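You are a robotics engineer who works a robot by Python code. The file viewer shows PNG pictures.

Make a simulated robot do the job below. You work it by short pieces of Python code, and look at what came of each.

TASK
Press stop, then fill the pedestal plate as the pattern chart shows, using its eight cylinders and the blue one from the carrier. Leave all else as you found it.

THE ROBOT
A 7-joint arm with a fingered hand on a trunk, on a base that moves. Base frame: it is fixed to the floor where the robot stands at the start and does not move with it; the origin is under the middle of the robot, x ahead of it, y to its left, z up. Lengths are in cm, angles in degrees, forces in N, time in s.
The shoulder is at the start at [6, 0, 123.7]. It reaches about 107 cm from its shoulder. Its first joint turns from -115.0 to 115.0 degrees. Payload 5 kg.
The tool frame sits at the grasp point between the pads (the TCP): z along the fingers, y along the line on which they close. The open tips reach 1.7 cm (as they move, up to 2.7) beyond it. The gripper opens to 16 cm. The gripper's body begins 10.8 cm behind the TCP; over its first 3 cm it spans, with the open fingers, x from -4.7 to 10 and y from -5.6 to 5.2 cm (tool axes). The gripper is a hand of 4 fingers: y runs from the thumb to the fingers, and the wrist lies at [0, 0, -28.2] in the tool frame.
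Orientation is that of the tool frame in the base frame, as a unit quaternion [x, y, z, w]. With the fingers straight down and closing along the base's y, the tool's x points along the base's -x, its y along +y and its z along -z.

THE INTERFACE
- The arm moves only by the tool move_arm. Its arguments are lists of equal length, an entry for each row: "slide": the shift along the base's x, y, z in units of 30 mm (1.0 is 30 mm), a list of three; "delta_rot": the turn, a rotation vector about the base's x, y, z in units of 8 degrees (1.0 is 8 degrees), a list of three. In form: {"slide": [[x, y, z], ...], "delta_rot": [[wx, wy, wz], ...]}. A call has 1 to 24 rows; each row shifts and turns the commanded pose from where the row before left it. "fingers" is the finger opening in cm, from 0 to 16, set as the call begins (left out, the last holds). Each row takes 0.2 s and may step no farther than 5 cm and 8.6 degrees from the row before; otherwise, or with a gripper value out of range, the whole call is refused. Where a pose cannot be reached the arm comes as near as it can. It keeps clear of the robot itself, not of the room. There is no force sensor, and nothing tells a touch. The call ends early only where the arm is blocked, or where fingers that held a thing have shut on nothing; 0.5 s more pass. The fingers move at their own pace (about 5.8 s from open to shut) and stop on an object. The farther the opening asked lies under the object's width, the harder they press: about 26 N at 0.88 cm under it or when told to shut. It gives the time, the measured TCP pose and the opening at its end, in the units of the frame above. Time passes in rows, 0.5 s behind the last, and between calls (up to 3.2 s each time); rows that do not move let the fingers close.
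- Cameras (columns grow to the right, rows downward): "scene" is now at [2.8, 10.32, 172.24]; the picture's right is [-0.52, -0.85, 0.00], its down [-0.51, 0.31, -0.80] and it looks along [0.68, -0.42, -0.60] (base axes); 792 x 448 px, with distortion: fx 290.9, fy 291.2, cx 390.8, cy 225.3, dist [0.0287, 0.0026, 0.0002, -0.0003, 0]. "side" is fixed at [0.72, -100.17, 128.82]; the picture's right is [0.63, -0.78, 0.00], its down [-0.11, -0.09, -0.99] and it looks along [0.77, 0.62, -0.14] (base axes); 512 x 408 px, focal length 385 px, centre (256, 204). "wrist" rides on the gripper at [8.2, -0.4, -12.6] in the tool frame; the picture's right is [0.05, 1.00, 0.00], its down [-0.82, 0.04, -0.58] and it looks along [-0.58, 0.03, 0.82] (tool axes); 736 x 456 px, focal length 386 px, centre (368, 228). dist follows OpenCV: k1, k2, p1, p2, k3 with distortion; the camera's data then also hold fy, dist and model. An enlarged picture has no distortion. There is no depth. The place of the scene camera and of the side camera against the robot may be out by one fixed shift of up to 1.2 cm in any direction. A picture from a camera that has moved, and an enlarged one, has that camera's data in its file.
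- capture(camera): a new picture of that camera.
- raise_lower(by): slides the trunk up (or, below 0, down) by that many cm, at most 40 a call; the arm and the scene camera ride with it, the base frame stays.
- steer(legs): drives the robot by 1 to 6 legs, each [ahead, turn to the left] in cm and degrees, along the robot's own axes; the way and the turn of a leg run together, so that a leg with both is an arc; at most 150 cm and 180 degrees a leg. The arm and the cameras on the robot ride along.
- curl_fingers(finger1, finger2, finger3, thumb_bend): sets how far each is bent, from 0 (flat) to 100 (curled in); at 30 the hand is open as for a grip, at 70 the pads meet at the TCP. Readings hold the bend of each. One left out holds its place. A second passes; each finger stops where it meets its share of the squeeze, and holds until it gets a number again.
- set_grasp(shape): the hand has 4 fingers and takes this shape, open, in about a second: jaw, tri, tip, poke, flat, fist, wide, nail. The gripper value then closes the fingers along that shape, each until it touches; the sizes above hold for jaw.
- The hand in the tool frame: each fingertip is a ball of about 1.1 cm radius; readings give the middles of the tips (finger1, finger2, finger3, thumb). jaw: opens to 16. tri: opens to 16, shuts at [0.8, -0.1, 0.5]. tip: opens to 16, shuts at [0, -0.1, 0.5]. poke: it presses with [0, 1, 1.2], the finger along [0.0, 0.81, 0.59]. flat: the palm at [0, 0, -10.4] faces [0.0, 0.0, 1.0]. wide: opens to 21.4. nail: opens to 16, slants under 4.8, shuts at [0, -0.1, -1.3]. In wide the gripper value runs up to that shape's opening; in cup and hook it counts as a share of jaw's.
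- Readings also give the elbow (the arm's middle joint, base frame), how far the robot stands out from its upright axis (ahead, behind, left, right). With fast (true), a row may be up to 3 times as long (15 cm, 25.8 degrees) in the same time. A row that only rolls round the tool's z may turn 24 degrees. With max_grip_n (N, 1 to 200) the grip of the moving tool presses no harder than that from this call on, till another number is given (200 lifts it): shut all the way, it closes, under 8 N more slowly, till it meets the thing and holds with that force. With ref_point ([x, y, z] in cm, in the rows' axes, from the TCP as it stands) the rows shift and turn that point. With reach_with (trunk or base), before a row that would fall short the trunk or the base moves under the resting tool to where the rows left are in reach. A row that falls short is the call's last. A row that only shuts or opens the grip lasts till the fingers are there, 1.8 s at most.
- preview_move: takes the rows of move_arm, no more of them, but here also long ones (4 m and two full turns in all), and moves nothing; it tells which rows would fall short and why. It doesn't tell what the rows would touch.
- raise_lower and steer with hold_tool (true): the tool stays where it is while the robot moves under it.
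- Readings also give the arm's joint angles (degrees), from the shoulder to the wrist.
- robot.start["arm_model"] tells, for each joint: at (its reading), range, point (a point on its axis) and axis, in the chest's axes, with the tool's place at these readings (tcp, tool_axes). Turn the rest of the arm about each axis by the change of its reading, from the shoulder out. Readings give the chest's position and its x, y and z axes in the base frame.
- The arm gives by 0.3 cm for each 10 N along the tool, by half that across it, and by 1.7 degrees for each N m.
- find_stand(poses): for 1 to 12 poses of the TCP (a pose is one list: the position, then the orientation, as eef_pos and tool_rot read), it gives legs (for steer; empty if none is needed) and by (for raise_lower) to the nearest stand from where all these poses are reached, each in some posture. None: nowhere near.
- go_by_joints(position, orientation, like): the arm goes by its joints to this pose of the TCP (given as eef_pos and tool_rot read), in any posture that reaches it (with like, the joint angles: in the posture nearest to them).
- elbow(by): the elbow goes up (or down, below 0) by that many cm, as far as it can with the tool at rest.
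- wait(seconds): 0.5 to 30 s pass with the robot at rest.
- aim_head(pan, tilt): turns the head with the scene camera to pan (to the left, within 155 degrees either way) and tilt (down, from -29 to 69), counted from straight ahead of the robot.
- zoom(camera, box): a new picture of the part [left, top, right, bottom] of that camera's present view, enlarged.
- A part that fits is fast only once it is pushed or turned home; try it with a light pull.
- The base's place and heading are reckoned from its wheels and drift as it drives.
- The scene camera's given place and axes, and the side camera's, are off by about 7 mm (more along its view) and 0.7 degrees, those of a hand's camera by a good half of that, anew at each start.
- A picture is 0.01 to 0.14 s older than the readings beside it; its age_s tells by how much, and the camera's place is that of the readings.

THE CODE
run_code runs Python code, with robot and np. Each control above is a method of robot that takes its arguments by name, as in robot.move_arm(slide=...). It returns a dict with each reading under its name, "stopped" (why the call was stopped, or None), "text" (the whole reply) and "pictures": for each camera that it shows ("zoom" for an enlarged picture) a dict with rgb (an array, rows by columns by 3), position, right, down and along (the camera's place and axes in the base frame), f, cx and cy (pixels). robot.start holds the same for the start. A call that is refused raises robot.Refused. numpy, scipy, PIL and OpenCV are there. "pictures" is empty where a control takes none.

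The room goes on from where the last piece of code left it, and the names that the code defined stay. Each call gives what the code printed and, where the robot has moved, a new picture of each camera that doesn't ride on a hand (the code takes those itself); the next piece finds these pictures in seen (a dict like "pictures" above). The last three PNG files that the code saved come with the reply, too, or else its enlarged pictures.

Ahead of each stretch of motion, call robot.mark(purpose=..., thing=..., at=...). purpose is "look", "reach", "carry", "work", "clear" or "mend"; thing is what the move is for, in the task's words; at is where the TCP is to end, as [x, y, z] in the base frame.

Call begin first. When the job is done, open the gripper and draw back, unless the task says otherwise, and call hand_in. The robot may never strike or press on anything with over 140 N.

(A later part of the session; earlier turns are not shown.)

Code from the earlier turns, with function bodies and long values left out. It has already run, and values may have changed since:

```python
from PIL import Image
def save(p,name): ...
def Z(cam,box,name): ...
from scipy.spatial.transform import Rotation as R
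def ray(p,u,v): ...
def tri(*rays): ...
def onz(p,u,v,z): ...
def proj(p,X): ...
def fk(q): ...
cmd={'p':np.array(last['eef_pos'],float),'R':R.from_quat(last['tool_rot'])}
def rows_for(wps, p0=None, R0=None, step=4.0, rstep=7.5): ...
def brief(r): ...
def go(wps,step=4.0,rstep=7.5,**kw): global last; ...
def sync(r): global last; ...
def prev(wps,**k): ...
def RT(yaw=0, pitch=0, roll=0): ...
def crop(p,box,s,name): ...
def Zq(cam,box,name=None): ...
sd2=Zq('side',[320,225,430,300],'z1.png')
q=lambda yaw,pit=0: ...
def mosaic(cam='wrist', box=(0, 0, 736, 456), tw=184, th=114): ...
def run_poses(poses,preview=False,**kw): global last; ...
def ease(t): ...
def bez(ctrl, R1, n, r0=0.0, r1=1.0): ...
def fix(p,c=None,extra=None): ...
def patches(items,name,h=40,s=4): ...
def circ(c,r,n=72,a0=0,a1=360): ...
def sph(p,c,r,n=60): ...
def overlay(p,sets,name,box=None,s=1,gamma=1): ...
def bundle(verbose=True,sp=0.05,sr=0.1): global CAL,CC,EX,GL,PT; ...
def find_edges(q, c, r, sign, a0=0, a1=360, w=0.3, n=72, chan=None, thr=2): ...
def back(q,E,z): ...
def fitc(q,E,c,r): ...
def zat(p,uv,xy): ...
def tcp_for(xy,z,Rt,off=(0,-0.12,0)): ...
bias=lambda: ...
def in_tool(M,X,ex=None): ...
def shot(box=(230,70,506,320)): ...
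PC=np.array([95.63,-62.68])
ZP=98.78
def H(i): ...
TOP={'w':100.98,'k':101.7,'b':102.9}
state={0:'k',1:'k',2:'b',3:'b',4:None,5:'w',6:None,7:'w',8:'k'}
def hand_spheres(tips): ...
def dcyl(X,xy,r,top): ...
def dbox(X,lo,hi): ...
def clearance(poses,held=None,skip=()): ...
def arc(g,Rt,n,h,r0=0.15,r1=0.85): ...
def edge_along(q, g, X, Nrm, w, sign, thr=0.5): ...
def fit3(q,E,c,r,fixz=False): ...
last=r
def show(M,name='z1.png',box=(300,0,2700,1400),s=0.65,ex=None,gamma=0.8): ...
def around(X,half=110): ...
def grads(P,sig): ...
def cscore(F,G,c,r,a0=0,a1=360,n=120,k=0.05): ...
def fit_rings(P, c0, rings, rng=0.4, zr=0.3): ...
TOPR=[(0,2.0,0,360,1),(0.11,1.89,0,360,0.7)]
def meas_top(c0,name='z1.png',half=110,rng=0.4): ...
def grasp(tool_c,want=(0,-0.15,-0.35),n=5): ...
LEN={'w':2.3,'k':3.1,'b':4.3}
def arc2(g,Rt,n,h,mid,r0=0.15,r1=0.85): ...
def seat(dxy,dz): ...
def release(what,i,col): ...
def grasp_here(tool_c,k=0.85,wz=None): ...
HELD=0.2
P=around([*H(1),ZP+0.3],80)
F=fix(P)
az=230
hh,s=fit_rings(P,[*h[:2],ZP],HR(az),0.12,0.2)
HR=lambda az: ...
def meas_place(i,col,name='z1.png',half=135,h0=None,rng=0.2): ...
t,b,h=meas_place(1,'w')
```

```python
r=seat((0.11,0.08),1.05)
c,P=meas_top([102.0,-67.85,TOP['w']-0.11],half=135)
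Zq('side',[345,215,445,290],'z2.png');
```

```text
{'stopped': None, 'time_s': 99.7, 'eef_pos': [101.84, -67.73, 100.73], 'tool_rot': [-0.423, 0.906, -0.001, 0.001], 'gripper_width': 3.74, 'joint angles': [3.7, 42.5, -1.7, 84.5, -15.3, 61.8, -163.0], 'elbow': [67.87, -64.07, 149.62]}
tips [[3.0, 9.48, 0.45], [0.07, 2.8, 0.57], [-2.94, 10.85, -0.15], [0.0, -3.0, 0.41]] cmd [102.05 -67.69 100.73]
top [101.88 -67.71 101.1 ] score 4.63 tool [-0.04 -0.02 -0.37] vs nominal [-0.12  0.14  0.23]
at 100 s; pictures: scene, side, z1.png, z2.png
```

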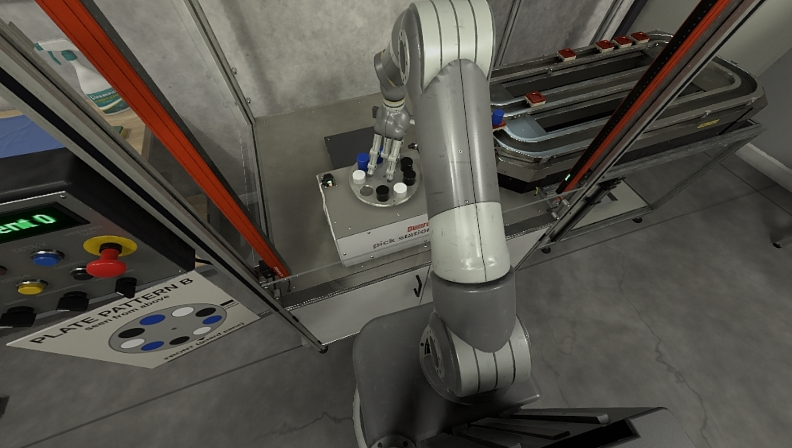

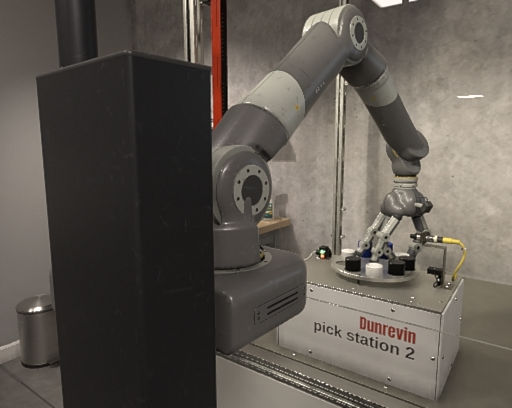

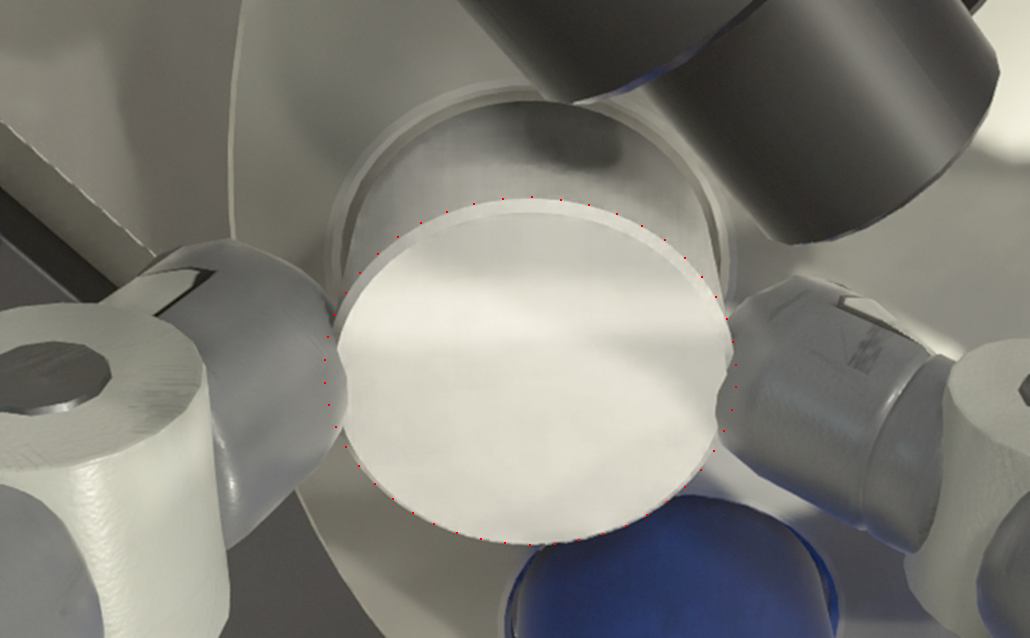

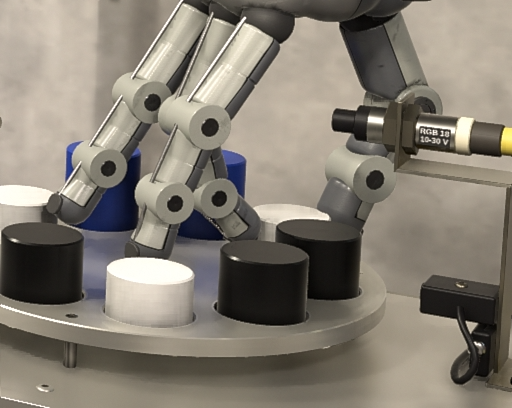

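```python
n2=Zq('side',[320,225,430,300])
a=np.array(Image.fromarray(sd2['rgb']).crop((100,130,460,270)).resize((1440,560),Image.BICUBIC));b_=np.array(Image.fromarray(n2['rgb']).crop((100,130,460,270)).resize((1440,560),Image.BICUBIC))
Image.fromarray(np.vstack([a,b_])).save('z1.png')
for nm,im in(('before',sd2),('now',n2)):
    for x,y0,y1 in((380,140,175),(150,170,200)):
        print(nm,x,y0,im['rgb'][y0:y1,x-2:x+3].mean(axis=(1,2)).astype(int))
```

```text
before 380 140 [164 165 164 165 168 123  78  78  81  81  81  81  81  80  80  80  81  80
  80  80  83  85  45  24  21  20  20  19  19  16  19  52  83  80  79]
before 150 170 [180 181 181 178 191 250 252 152  81  77  79  86  93  96  98 100 101 123
 236 252 253 253 253 253 253 253 253 253 253 253]
now 380 140 [154 153 153 153 152 152 152 153 153 152 153 152 152 152 152 151 149 163
 216 215 215 214 216 219 222 224 225 226 226 231 239 214  98  67  76]
now 150 170 [129 133 135 141  84  71  73  73  73  73  73  73  73  73  73  73  73  73
  73  72  71  72  74  61  32  24  16  16  16  17]
at 100 s; pictures: z1.png
```

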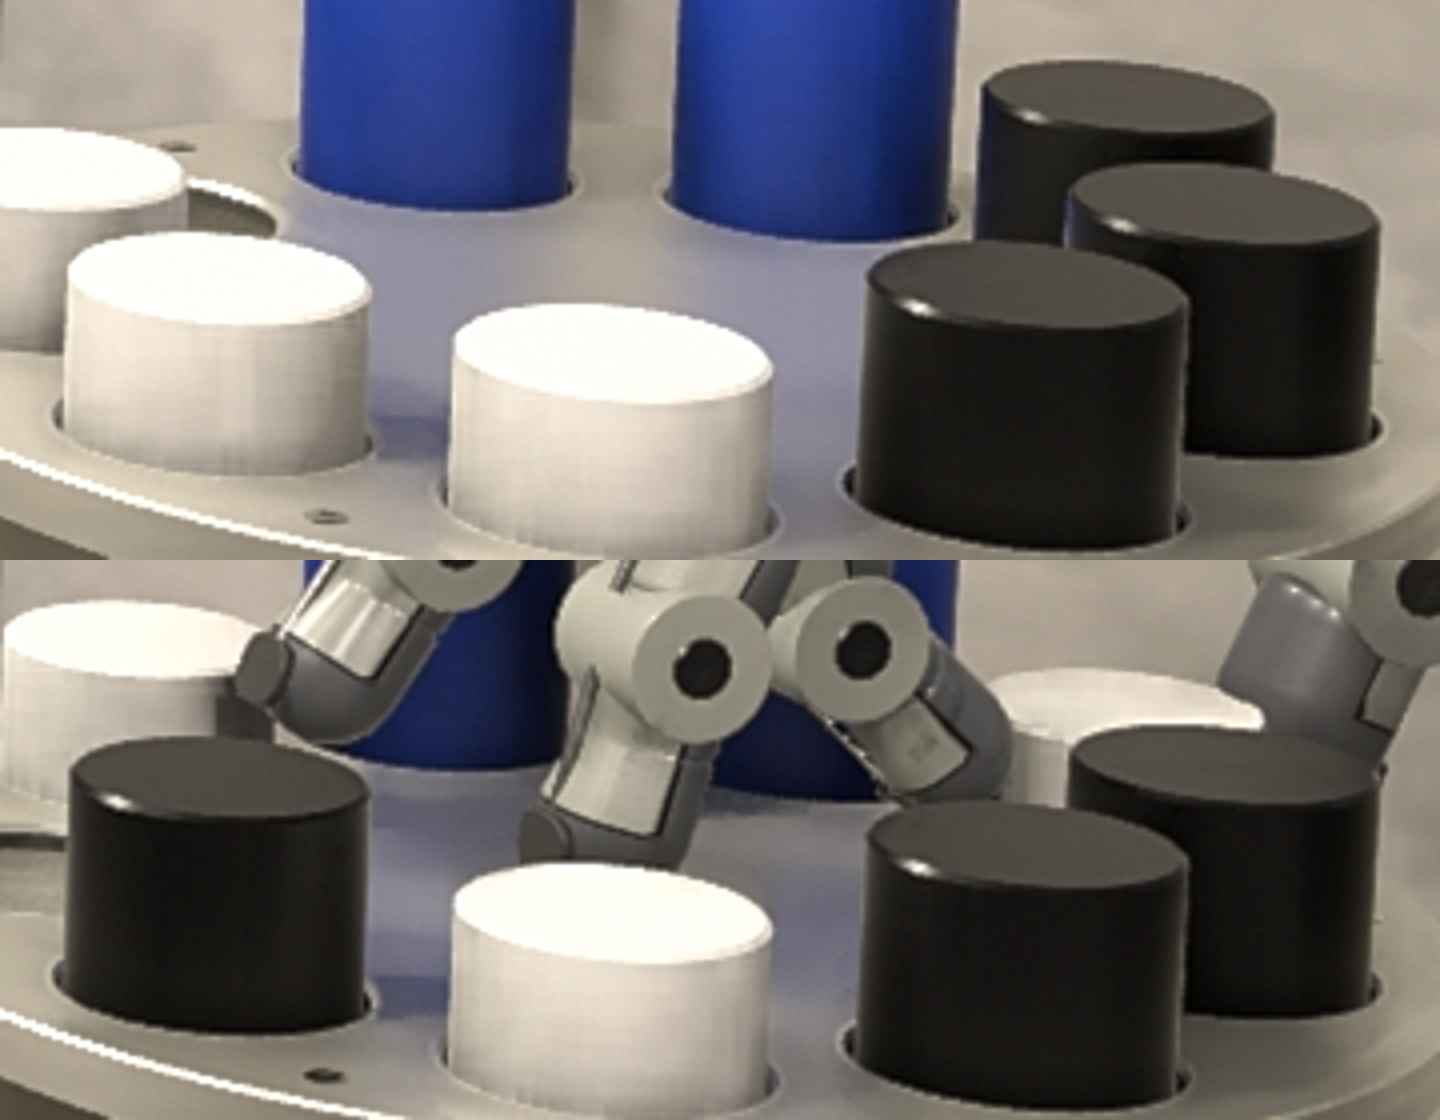

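```python
state[1]='w'
OPEN=[[3,12.4,-1.4],[0,3.97,.62],[-3,12.4,-1.4],[0,-4.25,.38]];SAG=[[3,9.5,.45],[0,3.97,.62],[-3,10.8,-.15],[0,-4.25,.38]]
def clear_with(tips,ps,**k):
    keep=last['fingertips'];last['fingertips']=tips;m=clearance(ps,**k);last['fingertips']=keep;return m
BIAS=np.array([0.15,-0.2,0.0])
Rt=RT(-38);g=tcp_for(H(3),102.6,Rt,(0.0,-0.15,0))+BIAS
ps=arc(g,Rt,19,108.5,0.2,0.88)
clear_with(OPEN,ps);clear_with(SAG,ps);run_poses(ps,preview=True);print(np.array([p for p,_ in ps]).T)
```

```text
clear [('hand-6', 0.09), ('hand-1', 0.68), ('hand-4', 0.83), ('hand-3', 0.86), ('hand-2', 1.52)]
clear [('hand-1', 0.68), ('hand-4', 0.68), ('hand-3', 0.86), ('hand-2', 1.52), ('hand-7', 1.82)]
19 max step 1.1250053015713068 8.496680259551633 every row is in reach
fingertips at the last pose, as now bent (base frame): [[105.0, -48.0, 102.2], [103.3, -55.1, 102.1], [110.5, -50.7, 102.8], [99.7, -59.7, 102.3]]
[[102.05 102.05 102.05 102.04 102.03 102.02 102.   101.98 101.95 101.93
  101.9  101.87 101.85 101.83 101.81 101.8  101.8  101.8  101.8 ]
 [-67.69 -67.67 -67.6  -67.43 -67.08 -66.52 -65.74 -64.79 -63.74 -62.63
  -61.51 -60.43 -59.43 -58.58 -57.95 -57.59 -57.43 -57.39 -57.39]
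 [101.25 101.89 102.65 103.49 104.36 105.19 105.9  106.45 106.81 107.
  107.01 106.85 106.51 105.97 105.28 104.51 103.76 103.12 102.6 ]]
at 100 s; pictures: scene, side
```

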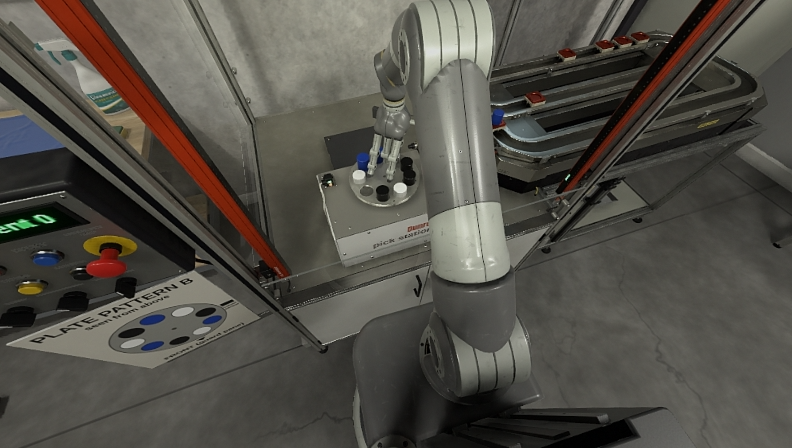

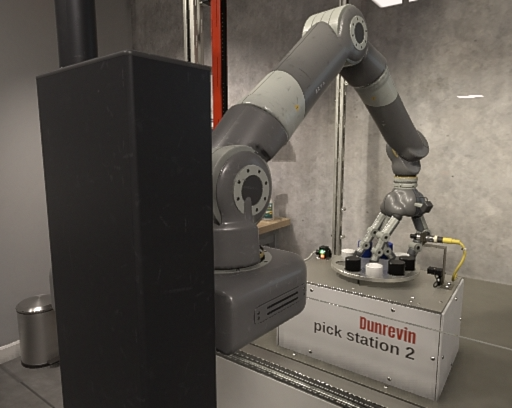

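```python
a=cmd['p'].copy()
robot.mark(purpose='clear',thing='white cylinder in the back-right pocket',at=(a+[0,0,0.6]).tolist())
r=run_poses([(a+[0,0,z],cmd['R']) for z in(0.01,0.02,0.04,0.15,0.6)],fingers=5.9)
c,P=meas_top([102.0,-67.85,TOP['w']-0.11],'z3.png',half=135)
ps=arc(g,Rt,19,108.5,0.18,0.88)
m=clearance(ps)
if m>0.3 and r['gripper_width']>5.3 and c[2]<101.2:
    robot.mark(purpose='reach',thing='blue cylinder at the back left of the plate',at=g.tolist())
    r=run_poses(ps)
    c,P=meas_top([*H(3),TOP['b']-0.11],half=150)
    Zq('side',[320,205,440,295],'z2.png');
```

```text
{'stopped': None, 'time_s': 101.9, 'eef_pos': [101.82, -67.58, 101.32], 'tool_rot': [-0.423, 0.906, -0.001, 0.001], 'gripper_width': 5.94, 'joint angles': [3.7, 42.1, -1.6, 84.4, -15.6, 62.4, -163.2], 'elbow': [68.09, -64.12, 149.66]}
tips [[2.97, 12.36, -1.53], [0.02, 4.01, 0.66], [-2.99, 12.54, -1.48], [0.0, -4.25, 0.39]] cmd [102.05 -67.69 101.33]
top [101.88 -67.73 101.08] score 5.11 tool [ 0.07 -0.14  0.24] vs nominal [-0.12  0.12  0.21]
clear [('hand-6', 0.53), ('hand-1', 0.72), ('hand-3', 0.9), ('hand-4', 1.34), ('hand-2', 1.5)]
{'stopped': None, 'time_s': 106.2, 'eef_pos': [101.61, -57.27, 102.56], 'tool_rot': [0.323, 0.946, 0.001, -0.003], 'gripper_width': 5.95, 'joint angles': [-18.9, 42.7, -21.6, 84.6, -0.1, 65.9, -78.4], 'elbow': [67.06, -54.19, 149.54]}
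tips [[2.97, 12.36, -1.53], [0.02, 4.01, 0.66], [-3.01, 12.37, -1.55], [0.0, -4.25, 0.39]] cmd [101.8  -57.39 102.6 ]
top [101.47 -57.57 102.94] score 4.5 tool [-0.07 -0.32 -0.38] vs nominal [-0.09 -0.26 -0.  ]
at 106 s; pictures: scene, side, z3.png, z1.png, z2.png
```

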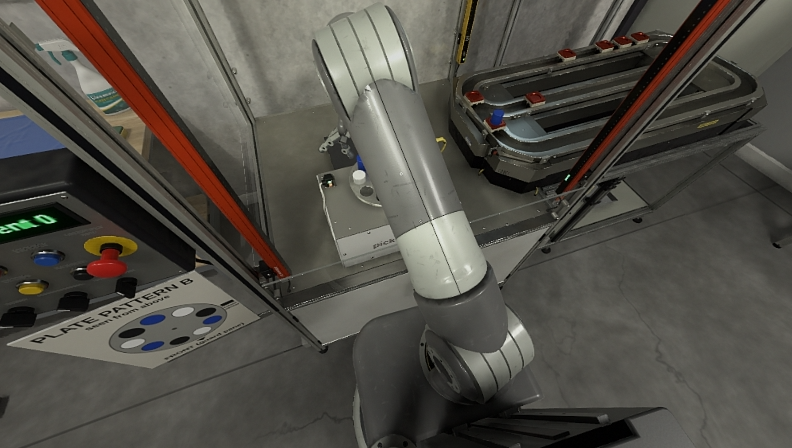

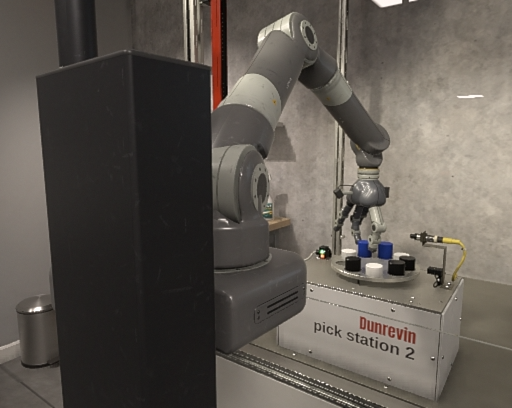

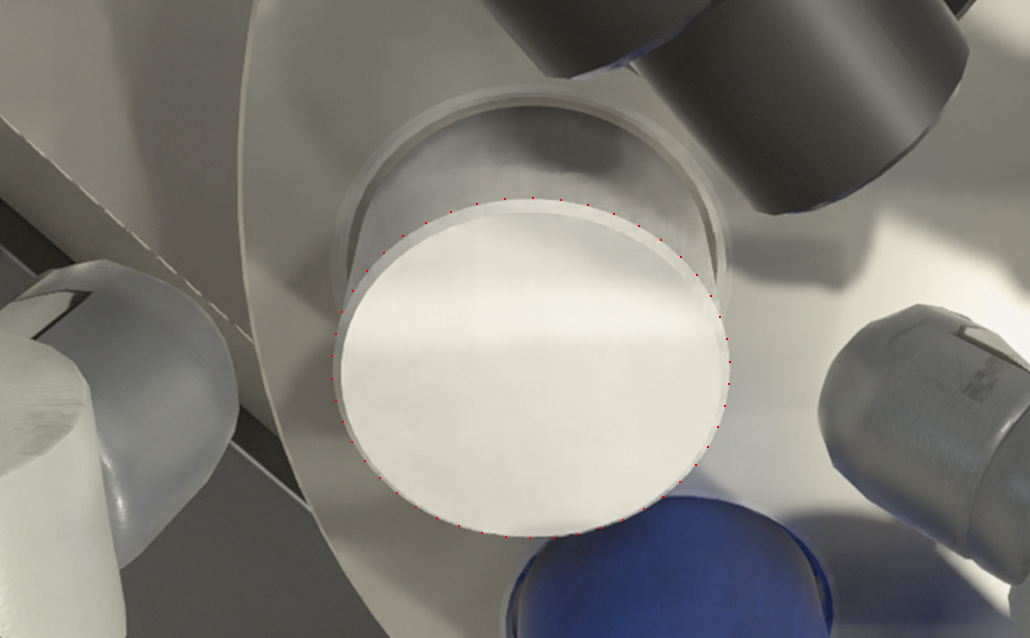

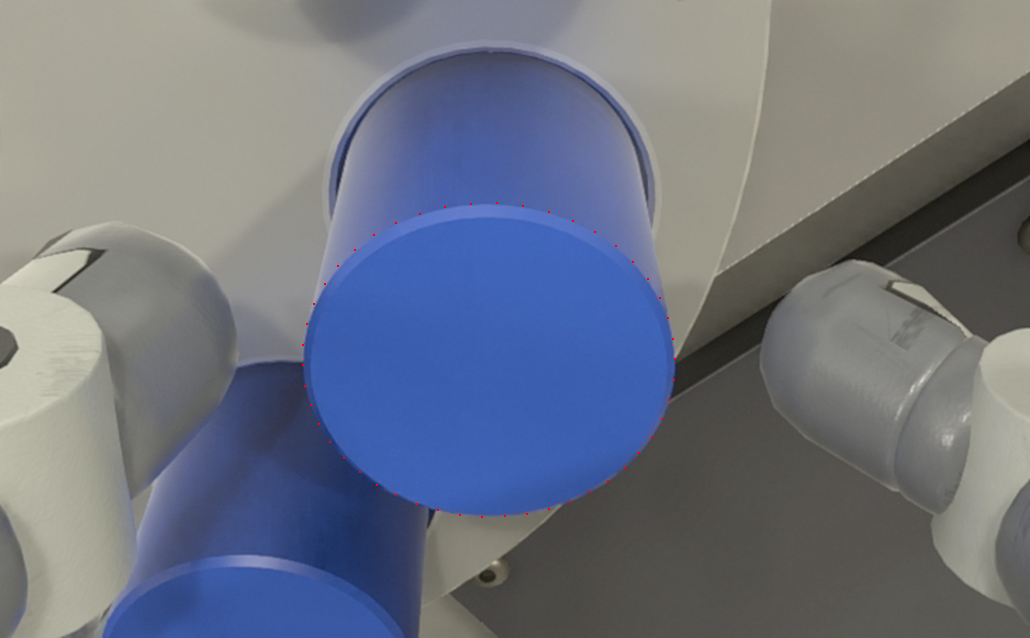

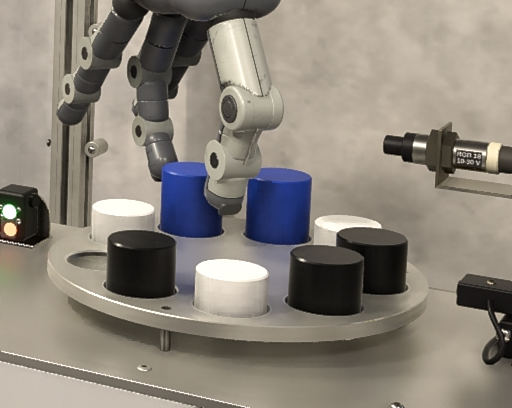

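```python
r=grasp_here(in_tool(P,c))
c,P=meas_top([*H(3),TOP['b']-0.11],'z3.png',half=150);zpick=cmd['p'][2];tc=in_tool(P,c);cmd3=cmd['p'].copy();tc3=tc.copy()
b_,s_=fit_rings(P,[c[0],c[1],ZP+.05],HR(142),0.12,0);print('hole3',b_,b_-c)
state[3]=None;HELD=-tc[2]
Rt=RT(22);g=np.array([91.59,-55.97,zpick+0.9])+RT(40).apply([0.03,-0.15,0])-Rt.apply([tc[0],tc[1],0])
ps=arc2(g,Rt,15,108.3,PC+[0.5,4],r0=0.2,r1=0.88)
HOLD=[[3,9.5,.45],[0,2.8,.6],[-3,9.5,.45],[0,-3.05,.4]]
m=min(clearance(ps,held=(4.15,0.5)),clear_with(HOLD,ps,held=(4.15,0.5)));run_poses(ps,preview=True)
if m>0.7 and 3.3<r['gripper_width']<4.2:
    robot.mark(purpose='carry',thing='blue cylinder to the left-front pocket of the plate',at=[*H(5),zpick])
    r=run_poses(ps)
    t,b,h=meas_place(5,'b',half=150)
    Zq('side',[310,225,390,285],'z2.png');
```

```text
{'stopped': None, 'time_s': 107.0, 'eef_pos': [101.59, -57.59, 102.51], 'tool_rot': [0.323, 0.946, 0.002, -0.002], 'gripper_width': 3.83, 'joint angles': [-18.9, 42.7, -21.5, 84.7, -0.1, 65.8, -78.4], 'elbow': [66.87, -53.98, 149.71]}
tips [[3.0, 12.29, -1.35], [-0.05, 2.78, 0.56], [-3.07, 12.34, -1.35], [-0.04, -3.08, 0.46]] cmd [101.75 -57.54 102.6 ]
top [101.5  -57.49 102.89] score 4.47 tool [ 0.14  0.02 -0.38] vs nominal [-0.06 -0.18 -0.05]
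hole3 [101.54 -57.57  98.83] [ 0.04 -0.08 -4.06]
clear [('held-4', 0.95), ('held-2', 1.19), ('hand-2', 1.25), ('held-6', 1.62), ('hand-6', 2.22)]
clear [('held-4', 0.95), ('held-2', 1.19), ('hand-2', 1.28), ('held-6', 1.62), ('hand-6', 2.2)]
15 max step 1.3216090180233981 7.31166745821742 every row is in reach
fingertips at the last pose, as now bent (base frame): [[84.1, -45.8, 104.9], [90.5, -53.5, 102.9], [89.7, -43.5, 104.8], [92.7, -58.9, 103.1]]
{'stopped': None, 'time_s': 110.6, 'eef_pos': [91.5, -56.07, 103.5], 'tool_rot': [-0.19, 0.982, 0.0, 0.0], 'gripper_width': 3.74, 'joint angles': [-14.3, 28.1, -9.2, 105.8, -8.4, 54.2, -124.9], 'elbow': [60.43, -57.31, 155.99]}
tips [[3.01, 10.04, 0.28], [-0.05, 2.78, 0.56], [-3.02, 9.53, 0.56], [0.0, -2.95, 0.42]] cmd [ 91.8  -56.08 103.5 ]
top [ 91.65 -56.18 103.91] 4.77 tool [-0.1  -0.16 -0.41] 
bottom [ 91.67 -56.2   99.61] 2.82 
hole [ 91.47 -56.03  98.83] 6.36 free z [ 91.52 -56.    98.63] 
hole-bottom [-0.21  0.17 -0.78] hole-top [-0.18  0.16 -5.08]
at 111 s; pictures: scene, side, z3.png, z1.png, z2.png
```

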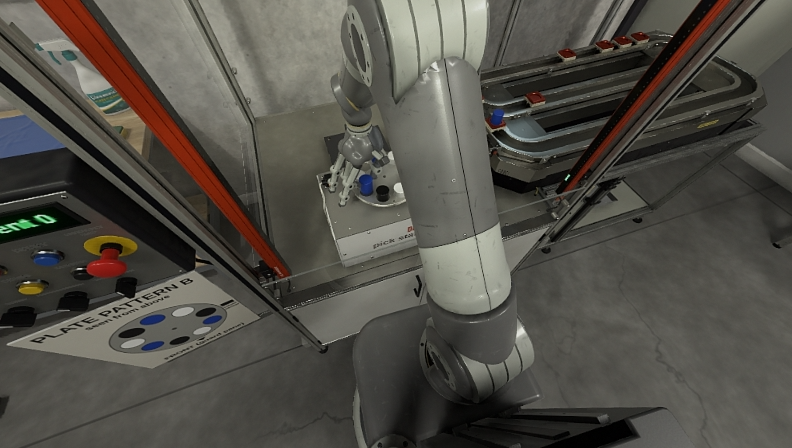

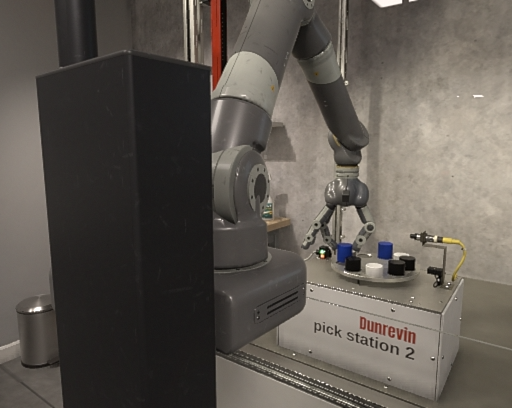

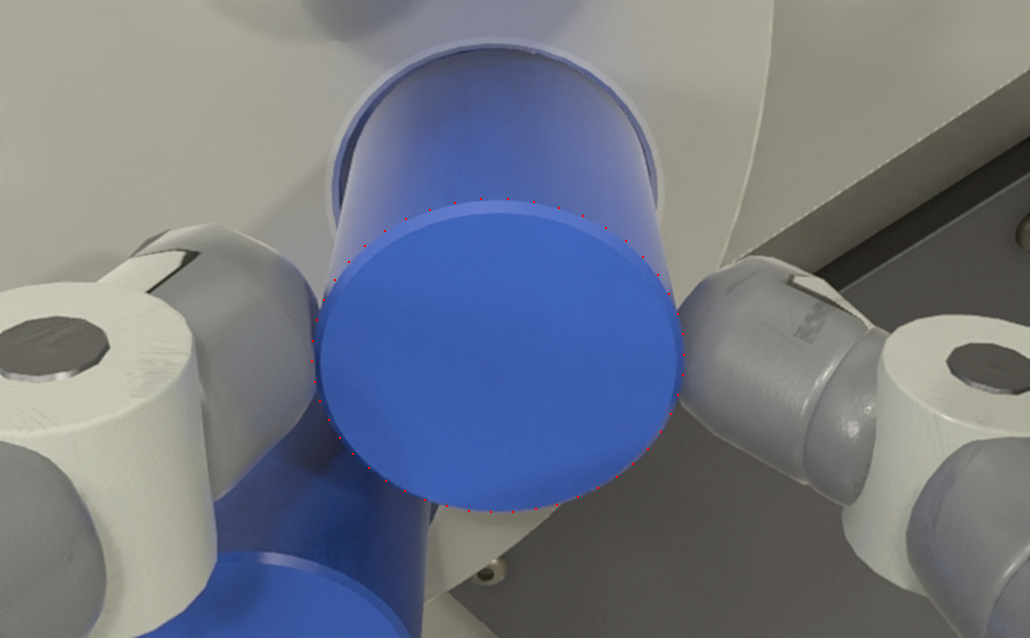

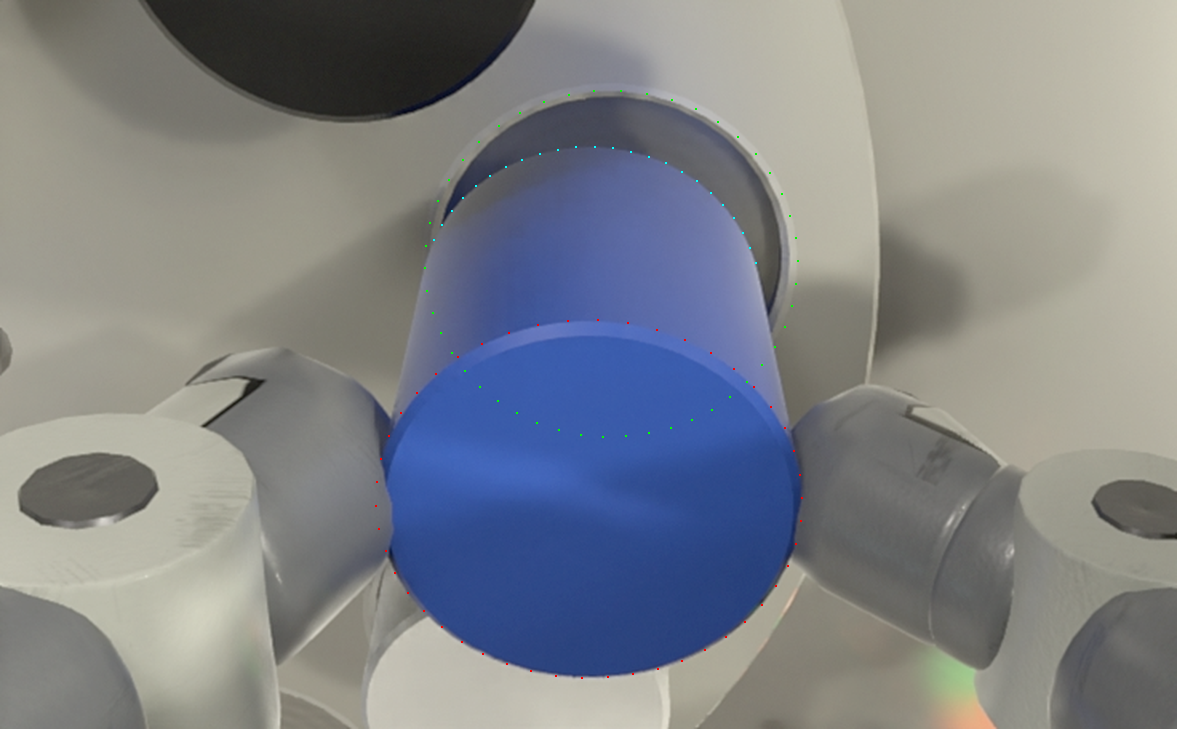

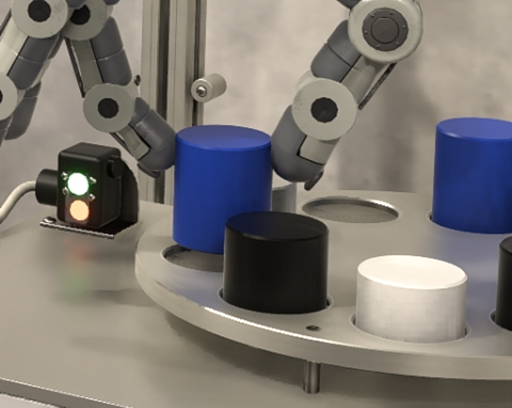

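```python
r=seat((-0.23,0.16),1.03)
c,P=meas_top([91.45,-56.0,TOP['b']-0.11],half=150)
n2=Zq('side',[320,225,430,300],'z2.png');
```

```text
{'stopped': None, 'time_s': 111.8, 'eef_pos': [91.37, -55.88, 102.55], 'tool_rot': [-0.19, 0.982, 0.0, 0.0], 'gripper_width': 3.77, 'joint angles': [-14.2, 28.8, -9.0, 106.6, -7.8, 52.5, -124.3], 'elbow': [60.78, -56.97, 155.69]}
tips [[3.01, 10.04, 0.28], [0.01, 2.68, 0.46], [-3.02, 9.53, 0.56], [-0.01, -3.08, 0.36]] cmd [ 91.57 -55.92 102.47]
top [ 91.38 -56.12 102.91] score 4.61 tool [ 0.08 -0.23 -0.36] vs nominal [-0.07 -0.12 -0.03]
at 112 s; pictures: scene, side, z1.png, z2.png
```

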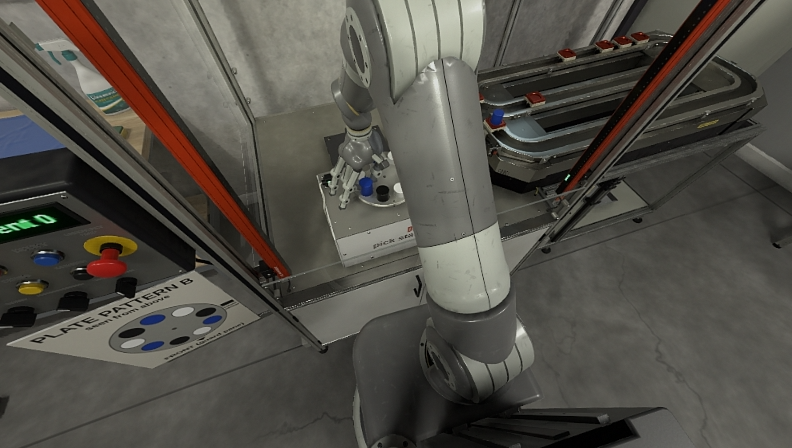

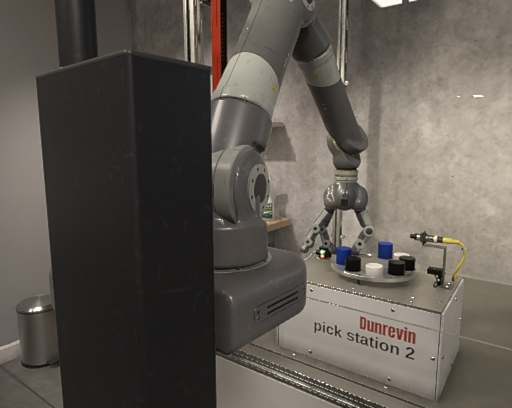

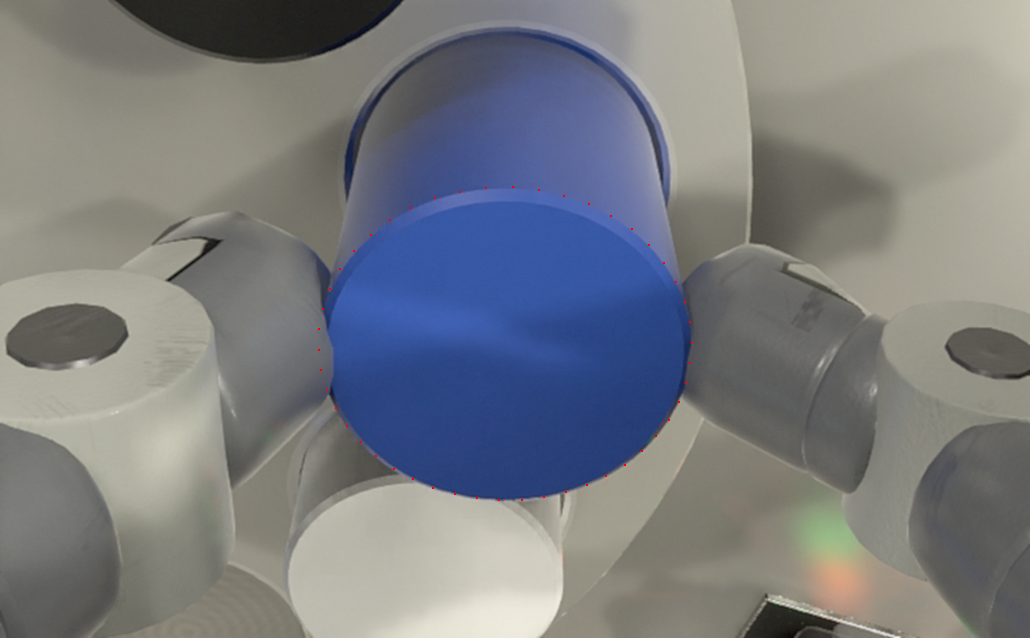

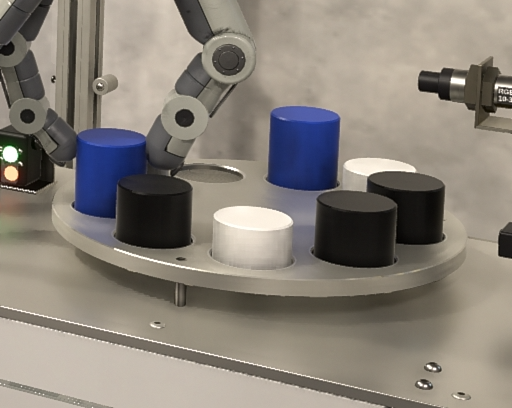

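```python
r=release('blue cylinder in the left-front pocket',5,'b')
BIAS=np.array([0.15,-0.2,0.0])
Rt=RT(-28);g=tcp_for(H(8),101.42,Rt,(0.0,-0.15,0))+BIAS
ps=arc(g,Rt,16,107.6,0.18,0.82)
m=clearance(ps);run_poses(ps,preview=True)
if m>0.5 and r['gripper_width']>5.3:
    robot.mark(purpose='reach',thing='black cylinder at the front right of the plate',at=g.tolist())
    r=run_poses(ps)
    c,P=meas_top([*H(8),TOP['k']-0.11],half=150)
    Zq('side',[320,200,460,300],'z2.png');
```

```text
{'stopped': None, 'time_s': 113.3, 'eef_pos': [91.36, -55.87, 102.54], 'tool_rot': [-0.19, 0.982, 0.0, 0.0], 'gripper_width': 5.87, 'joint angles': [-14.2, 28.8, -8.9, 106.6, -7.8, 52.5, -124.3], 'elbow': [60.73, -57.29, 155.63]}
tips [[3.05, 11.91, -0.89], [0.03, 4.04, 0.74], [-2.95, 12.42, -1.37], [0.03, -4.22, 0.38]] cmd [ 91.57 -55.92 102.47]
clear [('hand-5', 0.41), ('hand-2', 0.59), ('hand-4', 0.9), ('hand-8', 0.94), ('hand-6', 2.01)]
16 max step 1.4625999340762086 6.05694949626924 every row is in reach
fingertips at the last pose, as now bent (base frame): [[94.8, -57.9, 102.4], [93.7, -66.3, 100.7], [100.3, -60.2, 102.8], [89.8, -73.6, 101.0]]
at 113 s; pictures: scene, side
```

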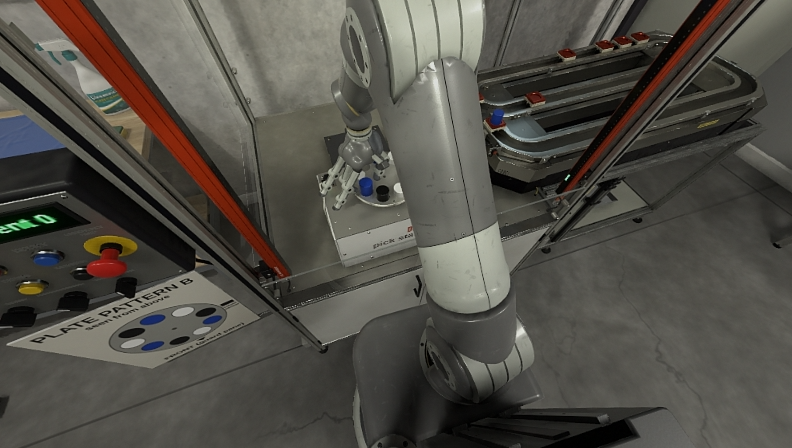

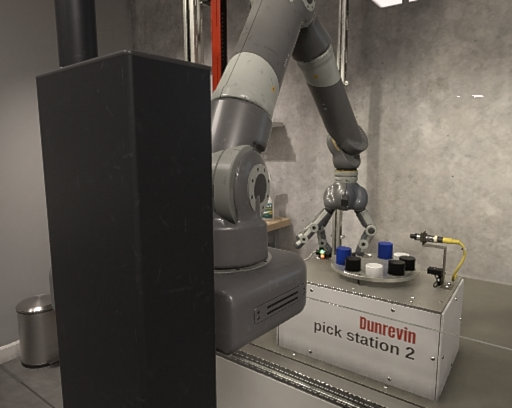

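```python
for yaw,hh in((-28,107.6),(-28.6,107.6),(-28.6,108.5),(-29.2,108.5)):
    Rt=RT(yaw);g=tcp_for(H(8),101.45,Rt,(0.0,-0.15,0))+BIAS
    ps=arc(g,Rt,16,hh,0.18,0.8);print(yaw,hh);clear_with(OPEN,ps)
keep=dict(cmd);cmd.update(p=g,R=RT(-28.6));clear_with(OPEN,[(g,cmd['R'])]);clear_with(SAG,[(g,cmd['R'])]);cmd.update(keep)
```

```text
-28 107.6
clear [('hand-5', 0.44), ('hand-2', 0.53), ('hand-8', 0.87), ('hand-4', 1.0), ('hand-6', 2.05)]
-28.6 107.6
clear [('hand-2', 0.4), ('hand-5', 0.44), ('hand-8', 0.87), ('hand-4', 0.99), ('hand-6', 2.05)]
-28.6 108.5
clear [('hand-2', 0.4), ('hand-5', 0.61), ('hand-8', 0.87), ('hand-4', 0.99), ('hand-6', 2.05)]
-29.2 108.5
clear [('hand-2', 0.27), ('hand-5', 0.61), ('hand-8', 0.88), ('hand-4', 0.98), ('hand-6', 2.05)]
clear [('hand-2', 0.4), ('hand-8', 0.87), ('hand-4', 0.99), ('hand-5', 1.21), ('hand-0', 2.16)]
clear [('hand-2', 0.6), ('hand-8', 0.87), ('hand-5', 1.77), ('hand-0', 2.16), ('hand-6', 2.38)]
at 113 s; pictures: none, as the robot has not moved
```

```python
Rt=RT(-26.3);g=tcp_for(H(8),101.45,Rt,(0.0,-0.15,0))+BIAS
ps=arc(g,Rt,17,108.8,0.18,0.8);m=clear_with(OPEN,ps)
if m>0.5:
    robot.mark(purpose='reach',thing='black cylinder at the front right of the plate',at=g.tolist())
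    r=run_poses(ps)
    c,P=meas_top([*H(8),TOP['k']-0.11],half=150)
    Zq('side',[320,200,460,300],'z2.png');
```

```text
clear [('hand-5', 0.64), ('hand-8', 0.86), ('hand-2', 0.91), ('hand-4', 1.06), ('hand-6', 2.05)]
{'stopped': None, 'time_s': 117.2, 'eef_pos': [91.91, -69.81, 101.52], 'tool_rot': [0.225, 0.974, 0.003, -0.002], 'gripper_width': 5.83, 'joint angles': [-7.9, 32.0, -20.3, 105.0, 1.2, 53.3, -98.9], 'elbow': [62.63, -59.99, 154.62]}
tips [[2.96, 12.41, -1.43], [0.03, 4.04, 0.74], [-2.99, 12.23, -1.3], [0.03, -4.22, 0.38]] cmd [ 92.12 -69.82 101.45]
top [ 91.65 -69.97 101.75] score 4.6 tool [ 0.16 -0.26 -0.23] vs nominal [-0.25 -0.21  0.01]
at 117 s; pictures: scene, side, z1.png, z2.png
```

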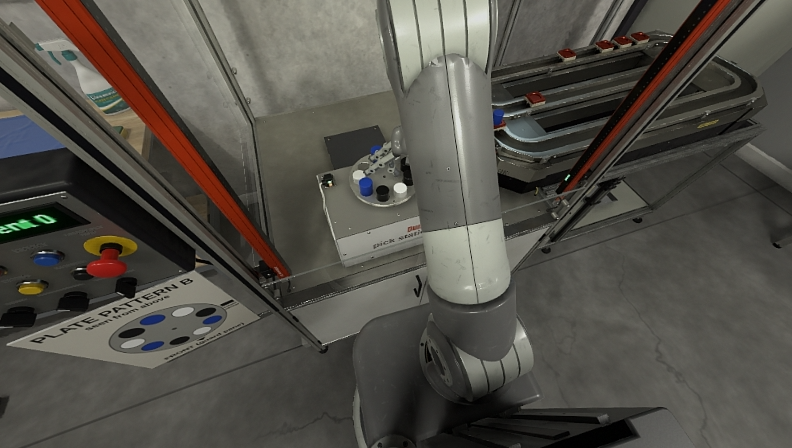

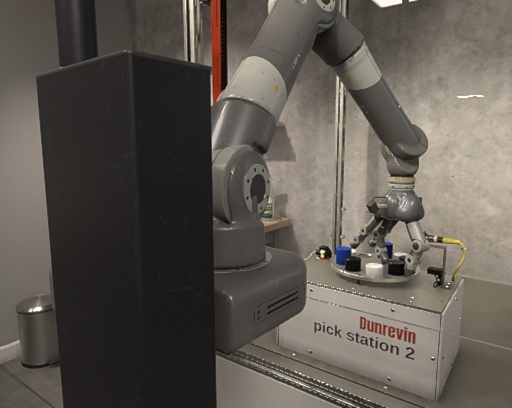

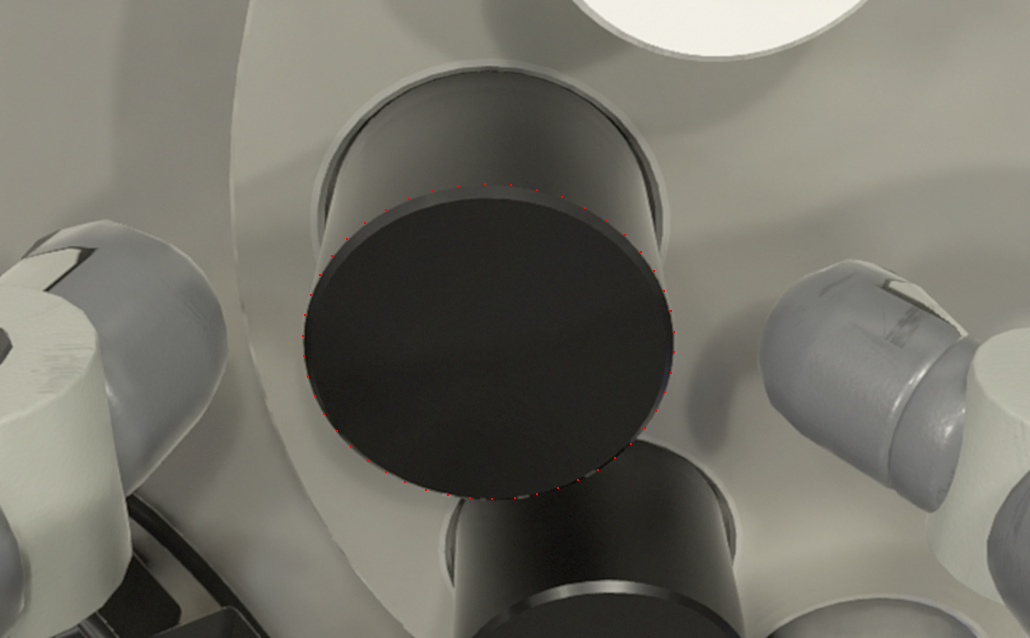

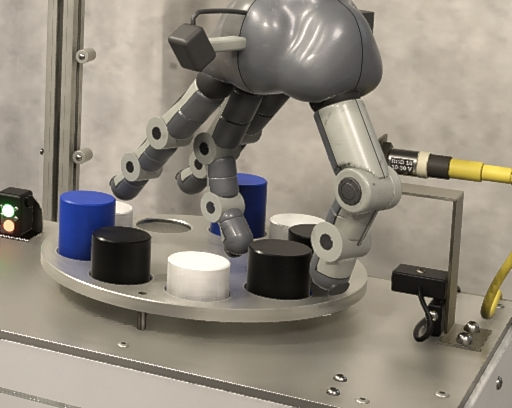

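```python
r=grasp_here(in_tool(P,c),k=0.75,wz=-0.35)
c,P=meas_top([*H(8),TOP['k']-0.11],'z3.png',half=150);zpick=cmd['p'][2];tc=in_tool(P,c);cmd8=cmd['p'].copy();tc8=tc.copy()
state[8]=None;HELD=-tc[2]
Rt=RT(-38);g=np.array([cmd3[0]-0.02,cmd3[1]+0.03,zpick+0.9])
for hh in (107.5,108.2,109,110):
    ps=arc2(g,Rt,16,hh,PC+[-0.5,0.5],r0=0.3,r1=0.88)
    m=min(clearance(ps,held=(3.0,0.5)),clear_with(HOLD,ps,held=(3.0,0.5)))
    if m>0.8:break
run_poses(ps,preview=True)
if m>0.7 and 3.3<r['gripper_width']<4.2:
    robot.mark(purpose='carry',thing='black cylinder to the back-left pocket of the plate',at=[*H(3),zpick])
    r=run_poses(ps)
    t,b,h=meas_place(3,'k',half=140)
    Zq('side',[325,215,405,275],'z2.png');
```

```text
{'stopped': None, 'time_s': 118.7, 'eef_pos': [91.75, -69.85, 101.43], 'tool_rot': [0.225, 0.974, 0.003, -0.002], 'gripper_width': 3.47, 'joint angles': [-7.9, 31.9, -20.3, 105.5, 1.3, 52.9, -98.9], 'elbow': [62.73, -60.05, 154.74]}
tips [[3.0, 10.71, -0.09], [-0.05, 2.7, 0.54], [-2.95, 10.53, -0.03], [0.02, -3.05, 0.33]] cmd [ 91.97 -69.84 101.36]
top [ 91.63 -70.08 101.91] score 4.29 tool [ 0.01 -0.26 -0.48] vs nominal [-0.27 -0.32  0.17]
clear [('hand-5', 0.81), ('held-2', 0.9), ('held-0', 1.09), ('hand-2', 1.21), ('held-7', 1.41)]
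clear [('held-2', 0.9), ('held-0', 1.09), ('hand-5', 1.23), ('hand-2', 1.31), ('held-7', 1.41)]
16 max step 1.6680420970386334 1.572151708057421 every row is in reach
fingertips at the last pose, as now bent (base frame): [[105.7, -47.1, 102.4], [103.1, -55.4, 101.7], [110.3, -51.0, 102.3], [99.5, -59.9, 101.9]]
{'stopped': None, 'time_s': 122.3, 'eef_pos': [101.51, -57.37, 102.28], 'tool_rot': [0.323, 0.946, 0.003, -0.001], 'gripper_width': 3.47, 'joint angles': [-18.5, 42.5, -21.0, 85.1, -0.2, 65.1, -78.0], 'elbow': [67.11, -54.13, 149.52]}
tips [[3.05, 9.9, 0.34], [-0.05, 2.7, 0.54], [-3.06, 9.48, 0.42], [0.02, -3.05, 0.33]] cmd [101.73 -57.51 102.26]
top [101.53 -57.72 102.71] 4.4 tool [-0.22 -0.26 -0.43] 
bottom [101.51 -57.72  99.61] 2.31 
hole [101.66 -57.67  98.83] 6.38 free z [101.71 -57.71  98.66] 
hole-bottom [ 0.15  0.05 -0.78] hole-top [ 0.14  0.04 -3.88]
at 122 s; pictures: scene, side, z3.png, z1.png, z2.png
```

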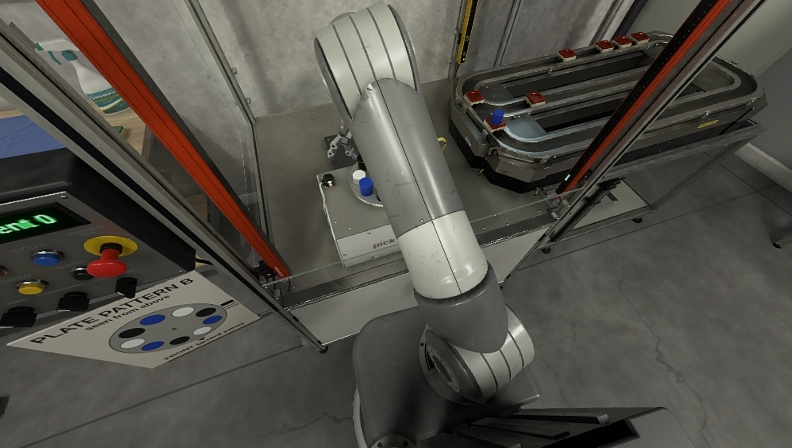

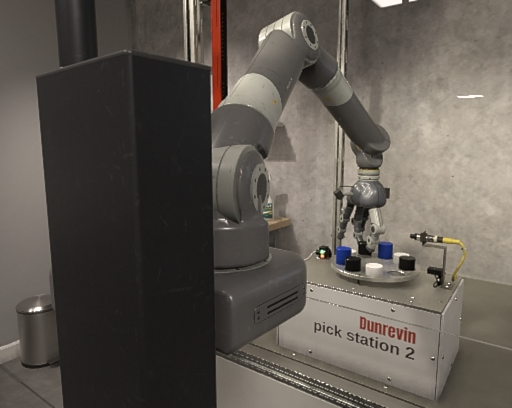

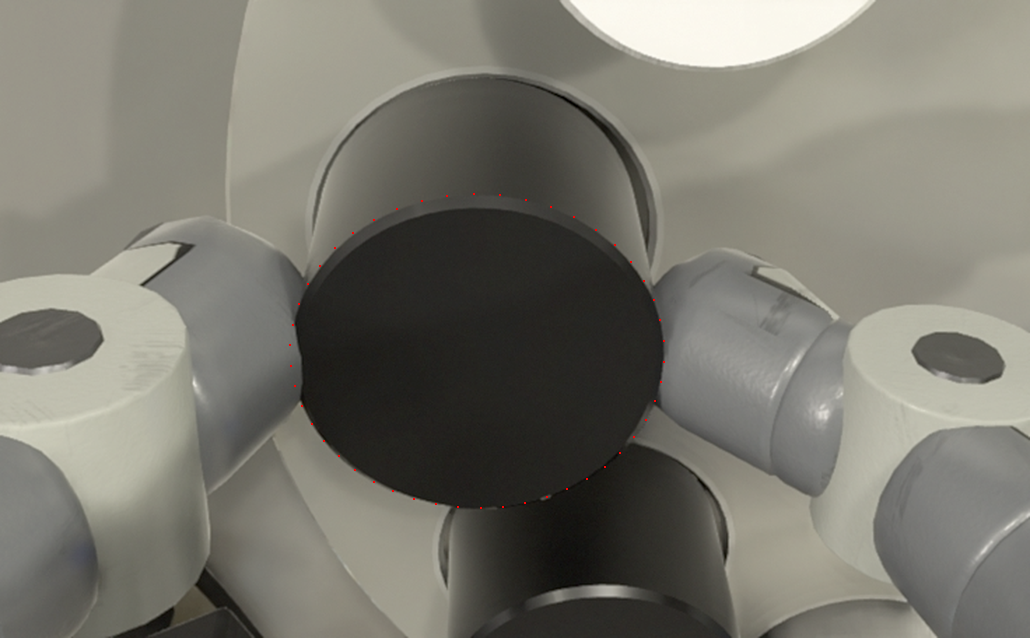

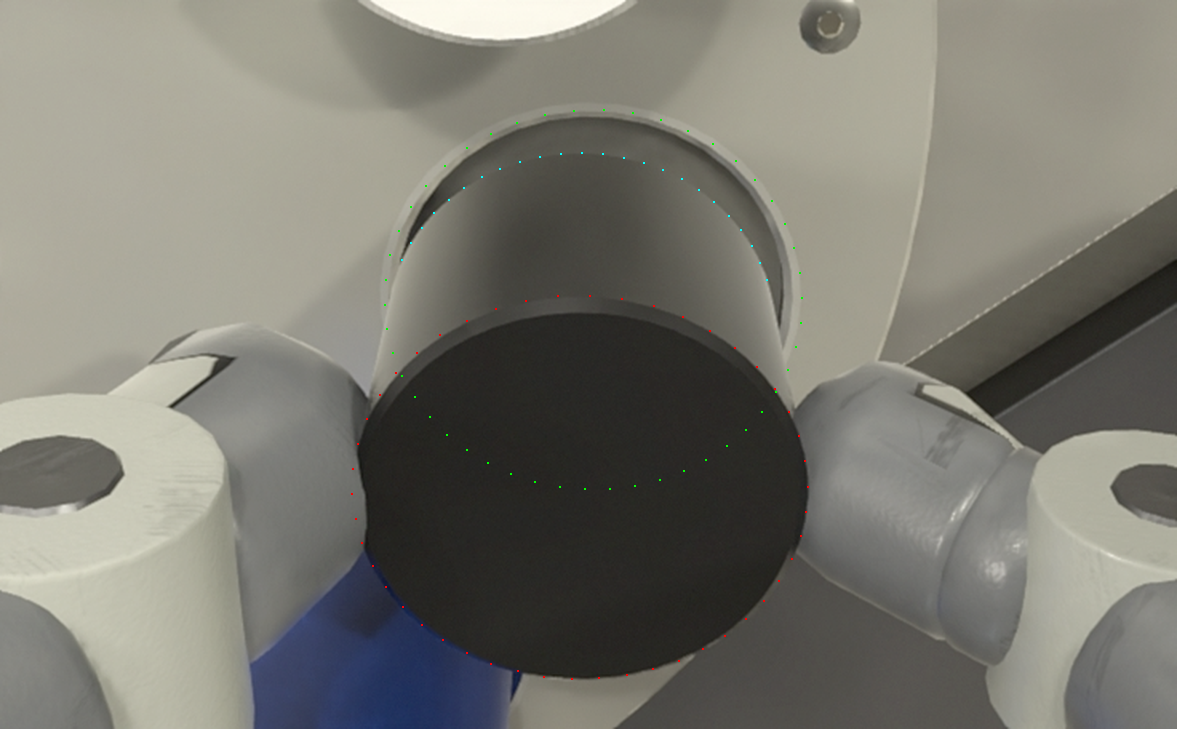

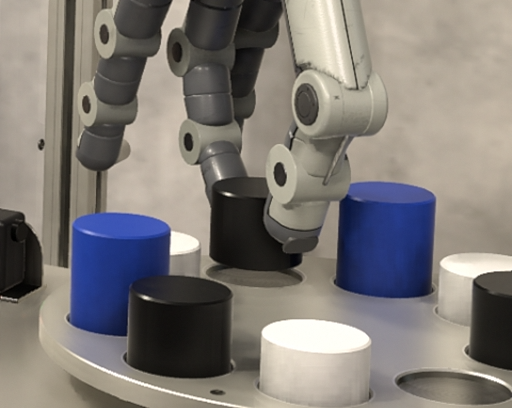

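```python
r=seat((0.08,0.07),1.02)
c,P=meas_top([101.6,-57.6,TOP['k']-0.11],half=150)
n2=Zq('side',[320,225,430,300],'z2.png')
zk=Zq('scene',[455,90,540,145],'z3.png');
```

```text
{'stopped': None, 'time_s': 123.6, 'eef_pos': [101.59, -57.42, 101.2], 'tool_rot': [0.324, 0.946, -0.001, 0.0], 'gripper_width': 3.47, 'joint angles': [-18.6, 43.6, -20.8, 85.0, 0.0, 64.1, -77.3], 'elbow': [67.49, -53.97, 149.31]}
tips [[3.05, 9.9, 0.34], [-0.05, 2.7, 0.54], [-3.06, 9.48, 0.42], [0.02, -3.05, 0.33]] cmd [101.81 -57.44 101.24]
top [101.59 -57.74 101.72] score 4.63 tool [-0.2  -0.25 -0.52] vs nominal [-0.01 -0.14 -0.02]
at 124 s; pictures: scene, side, z1.png, z2.png, z3.png
```

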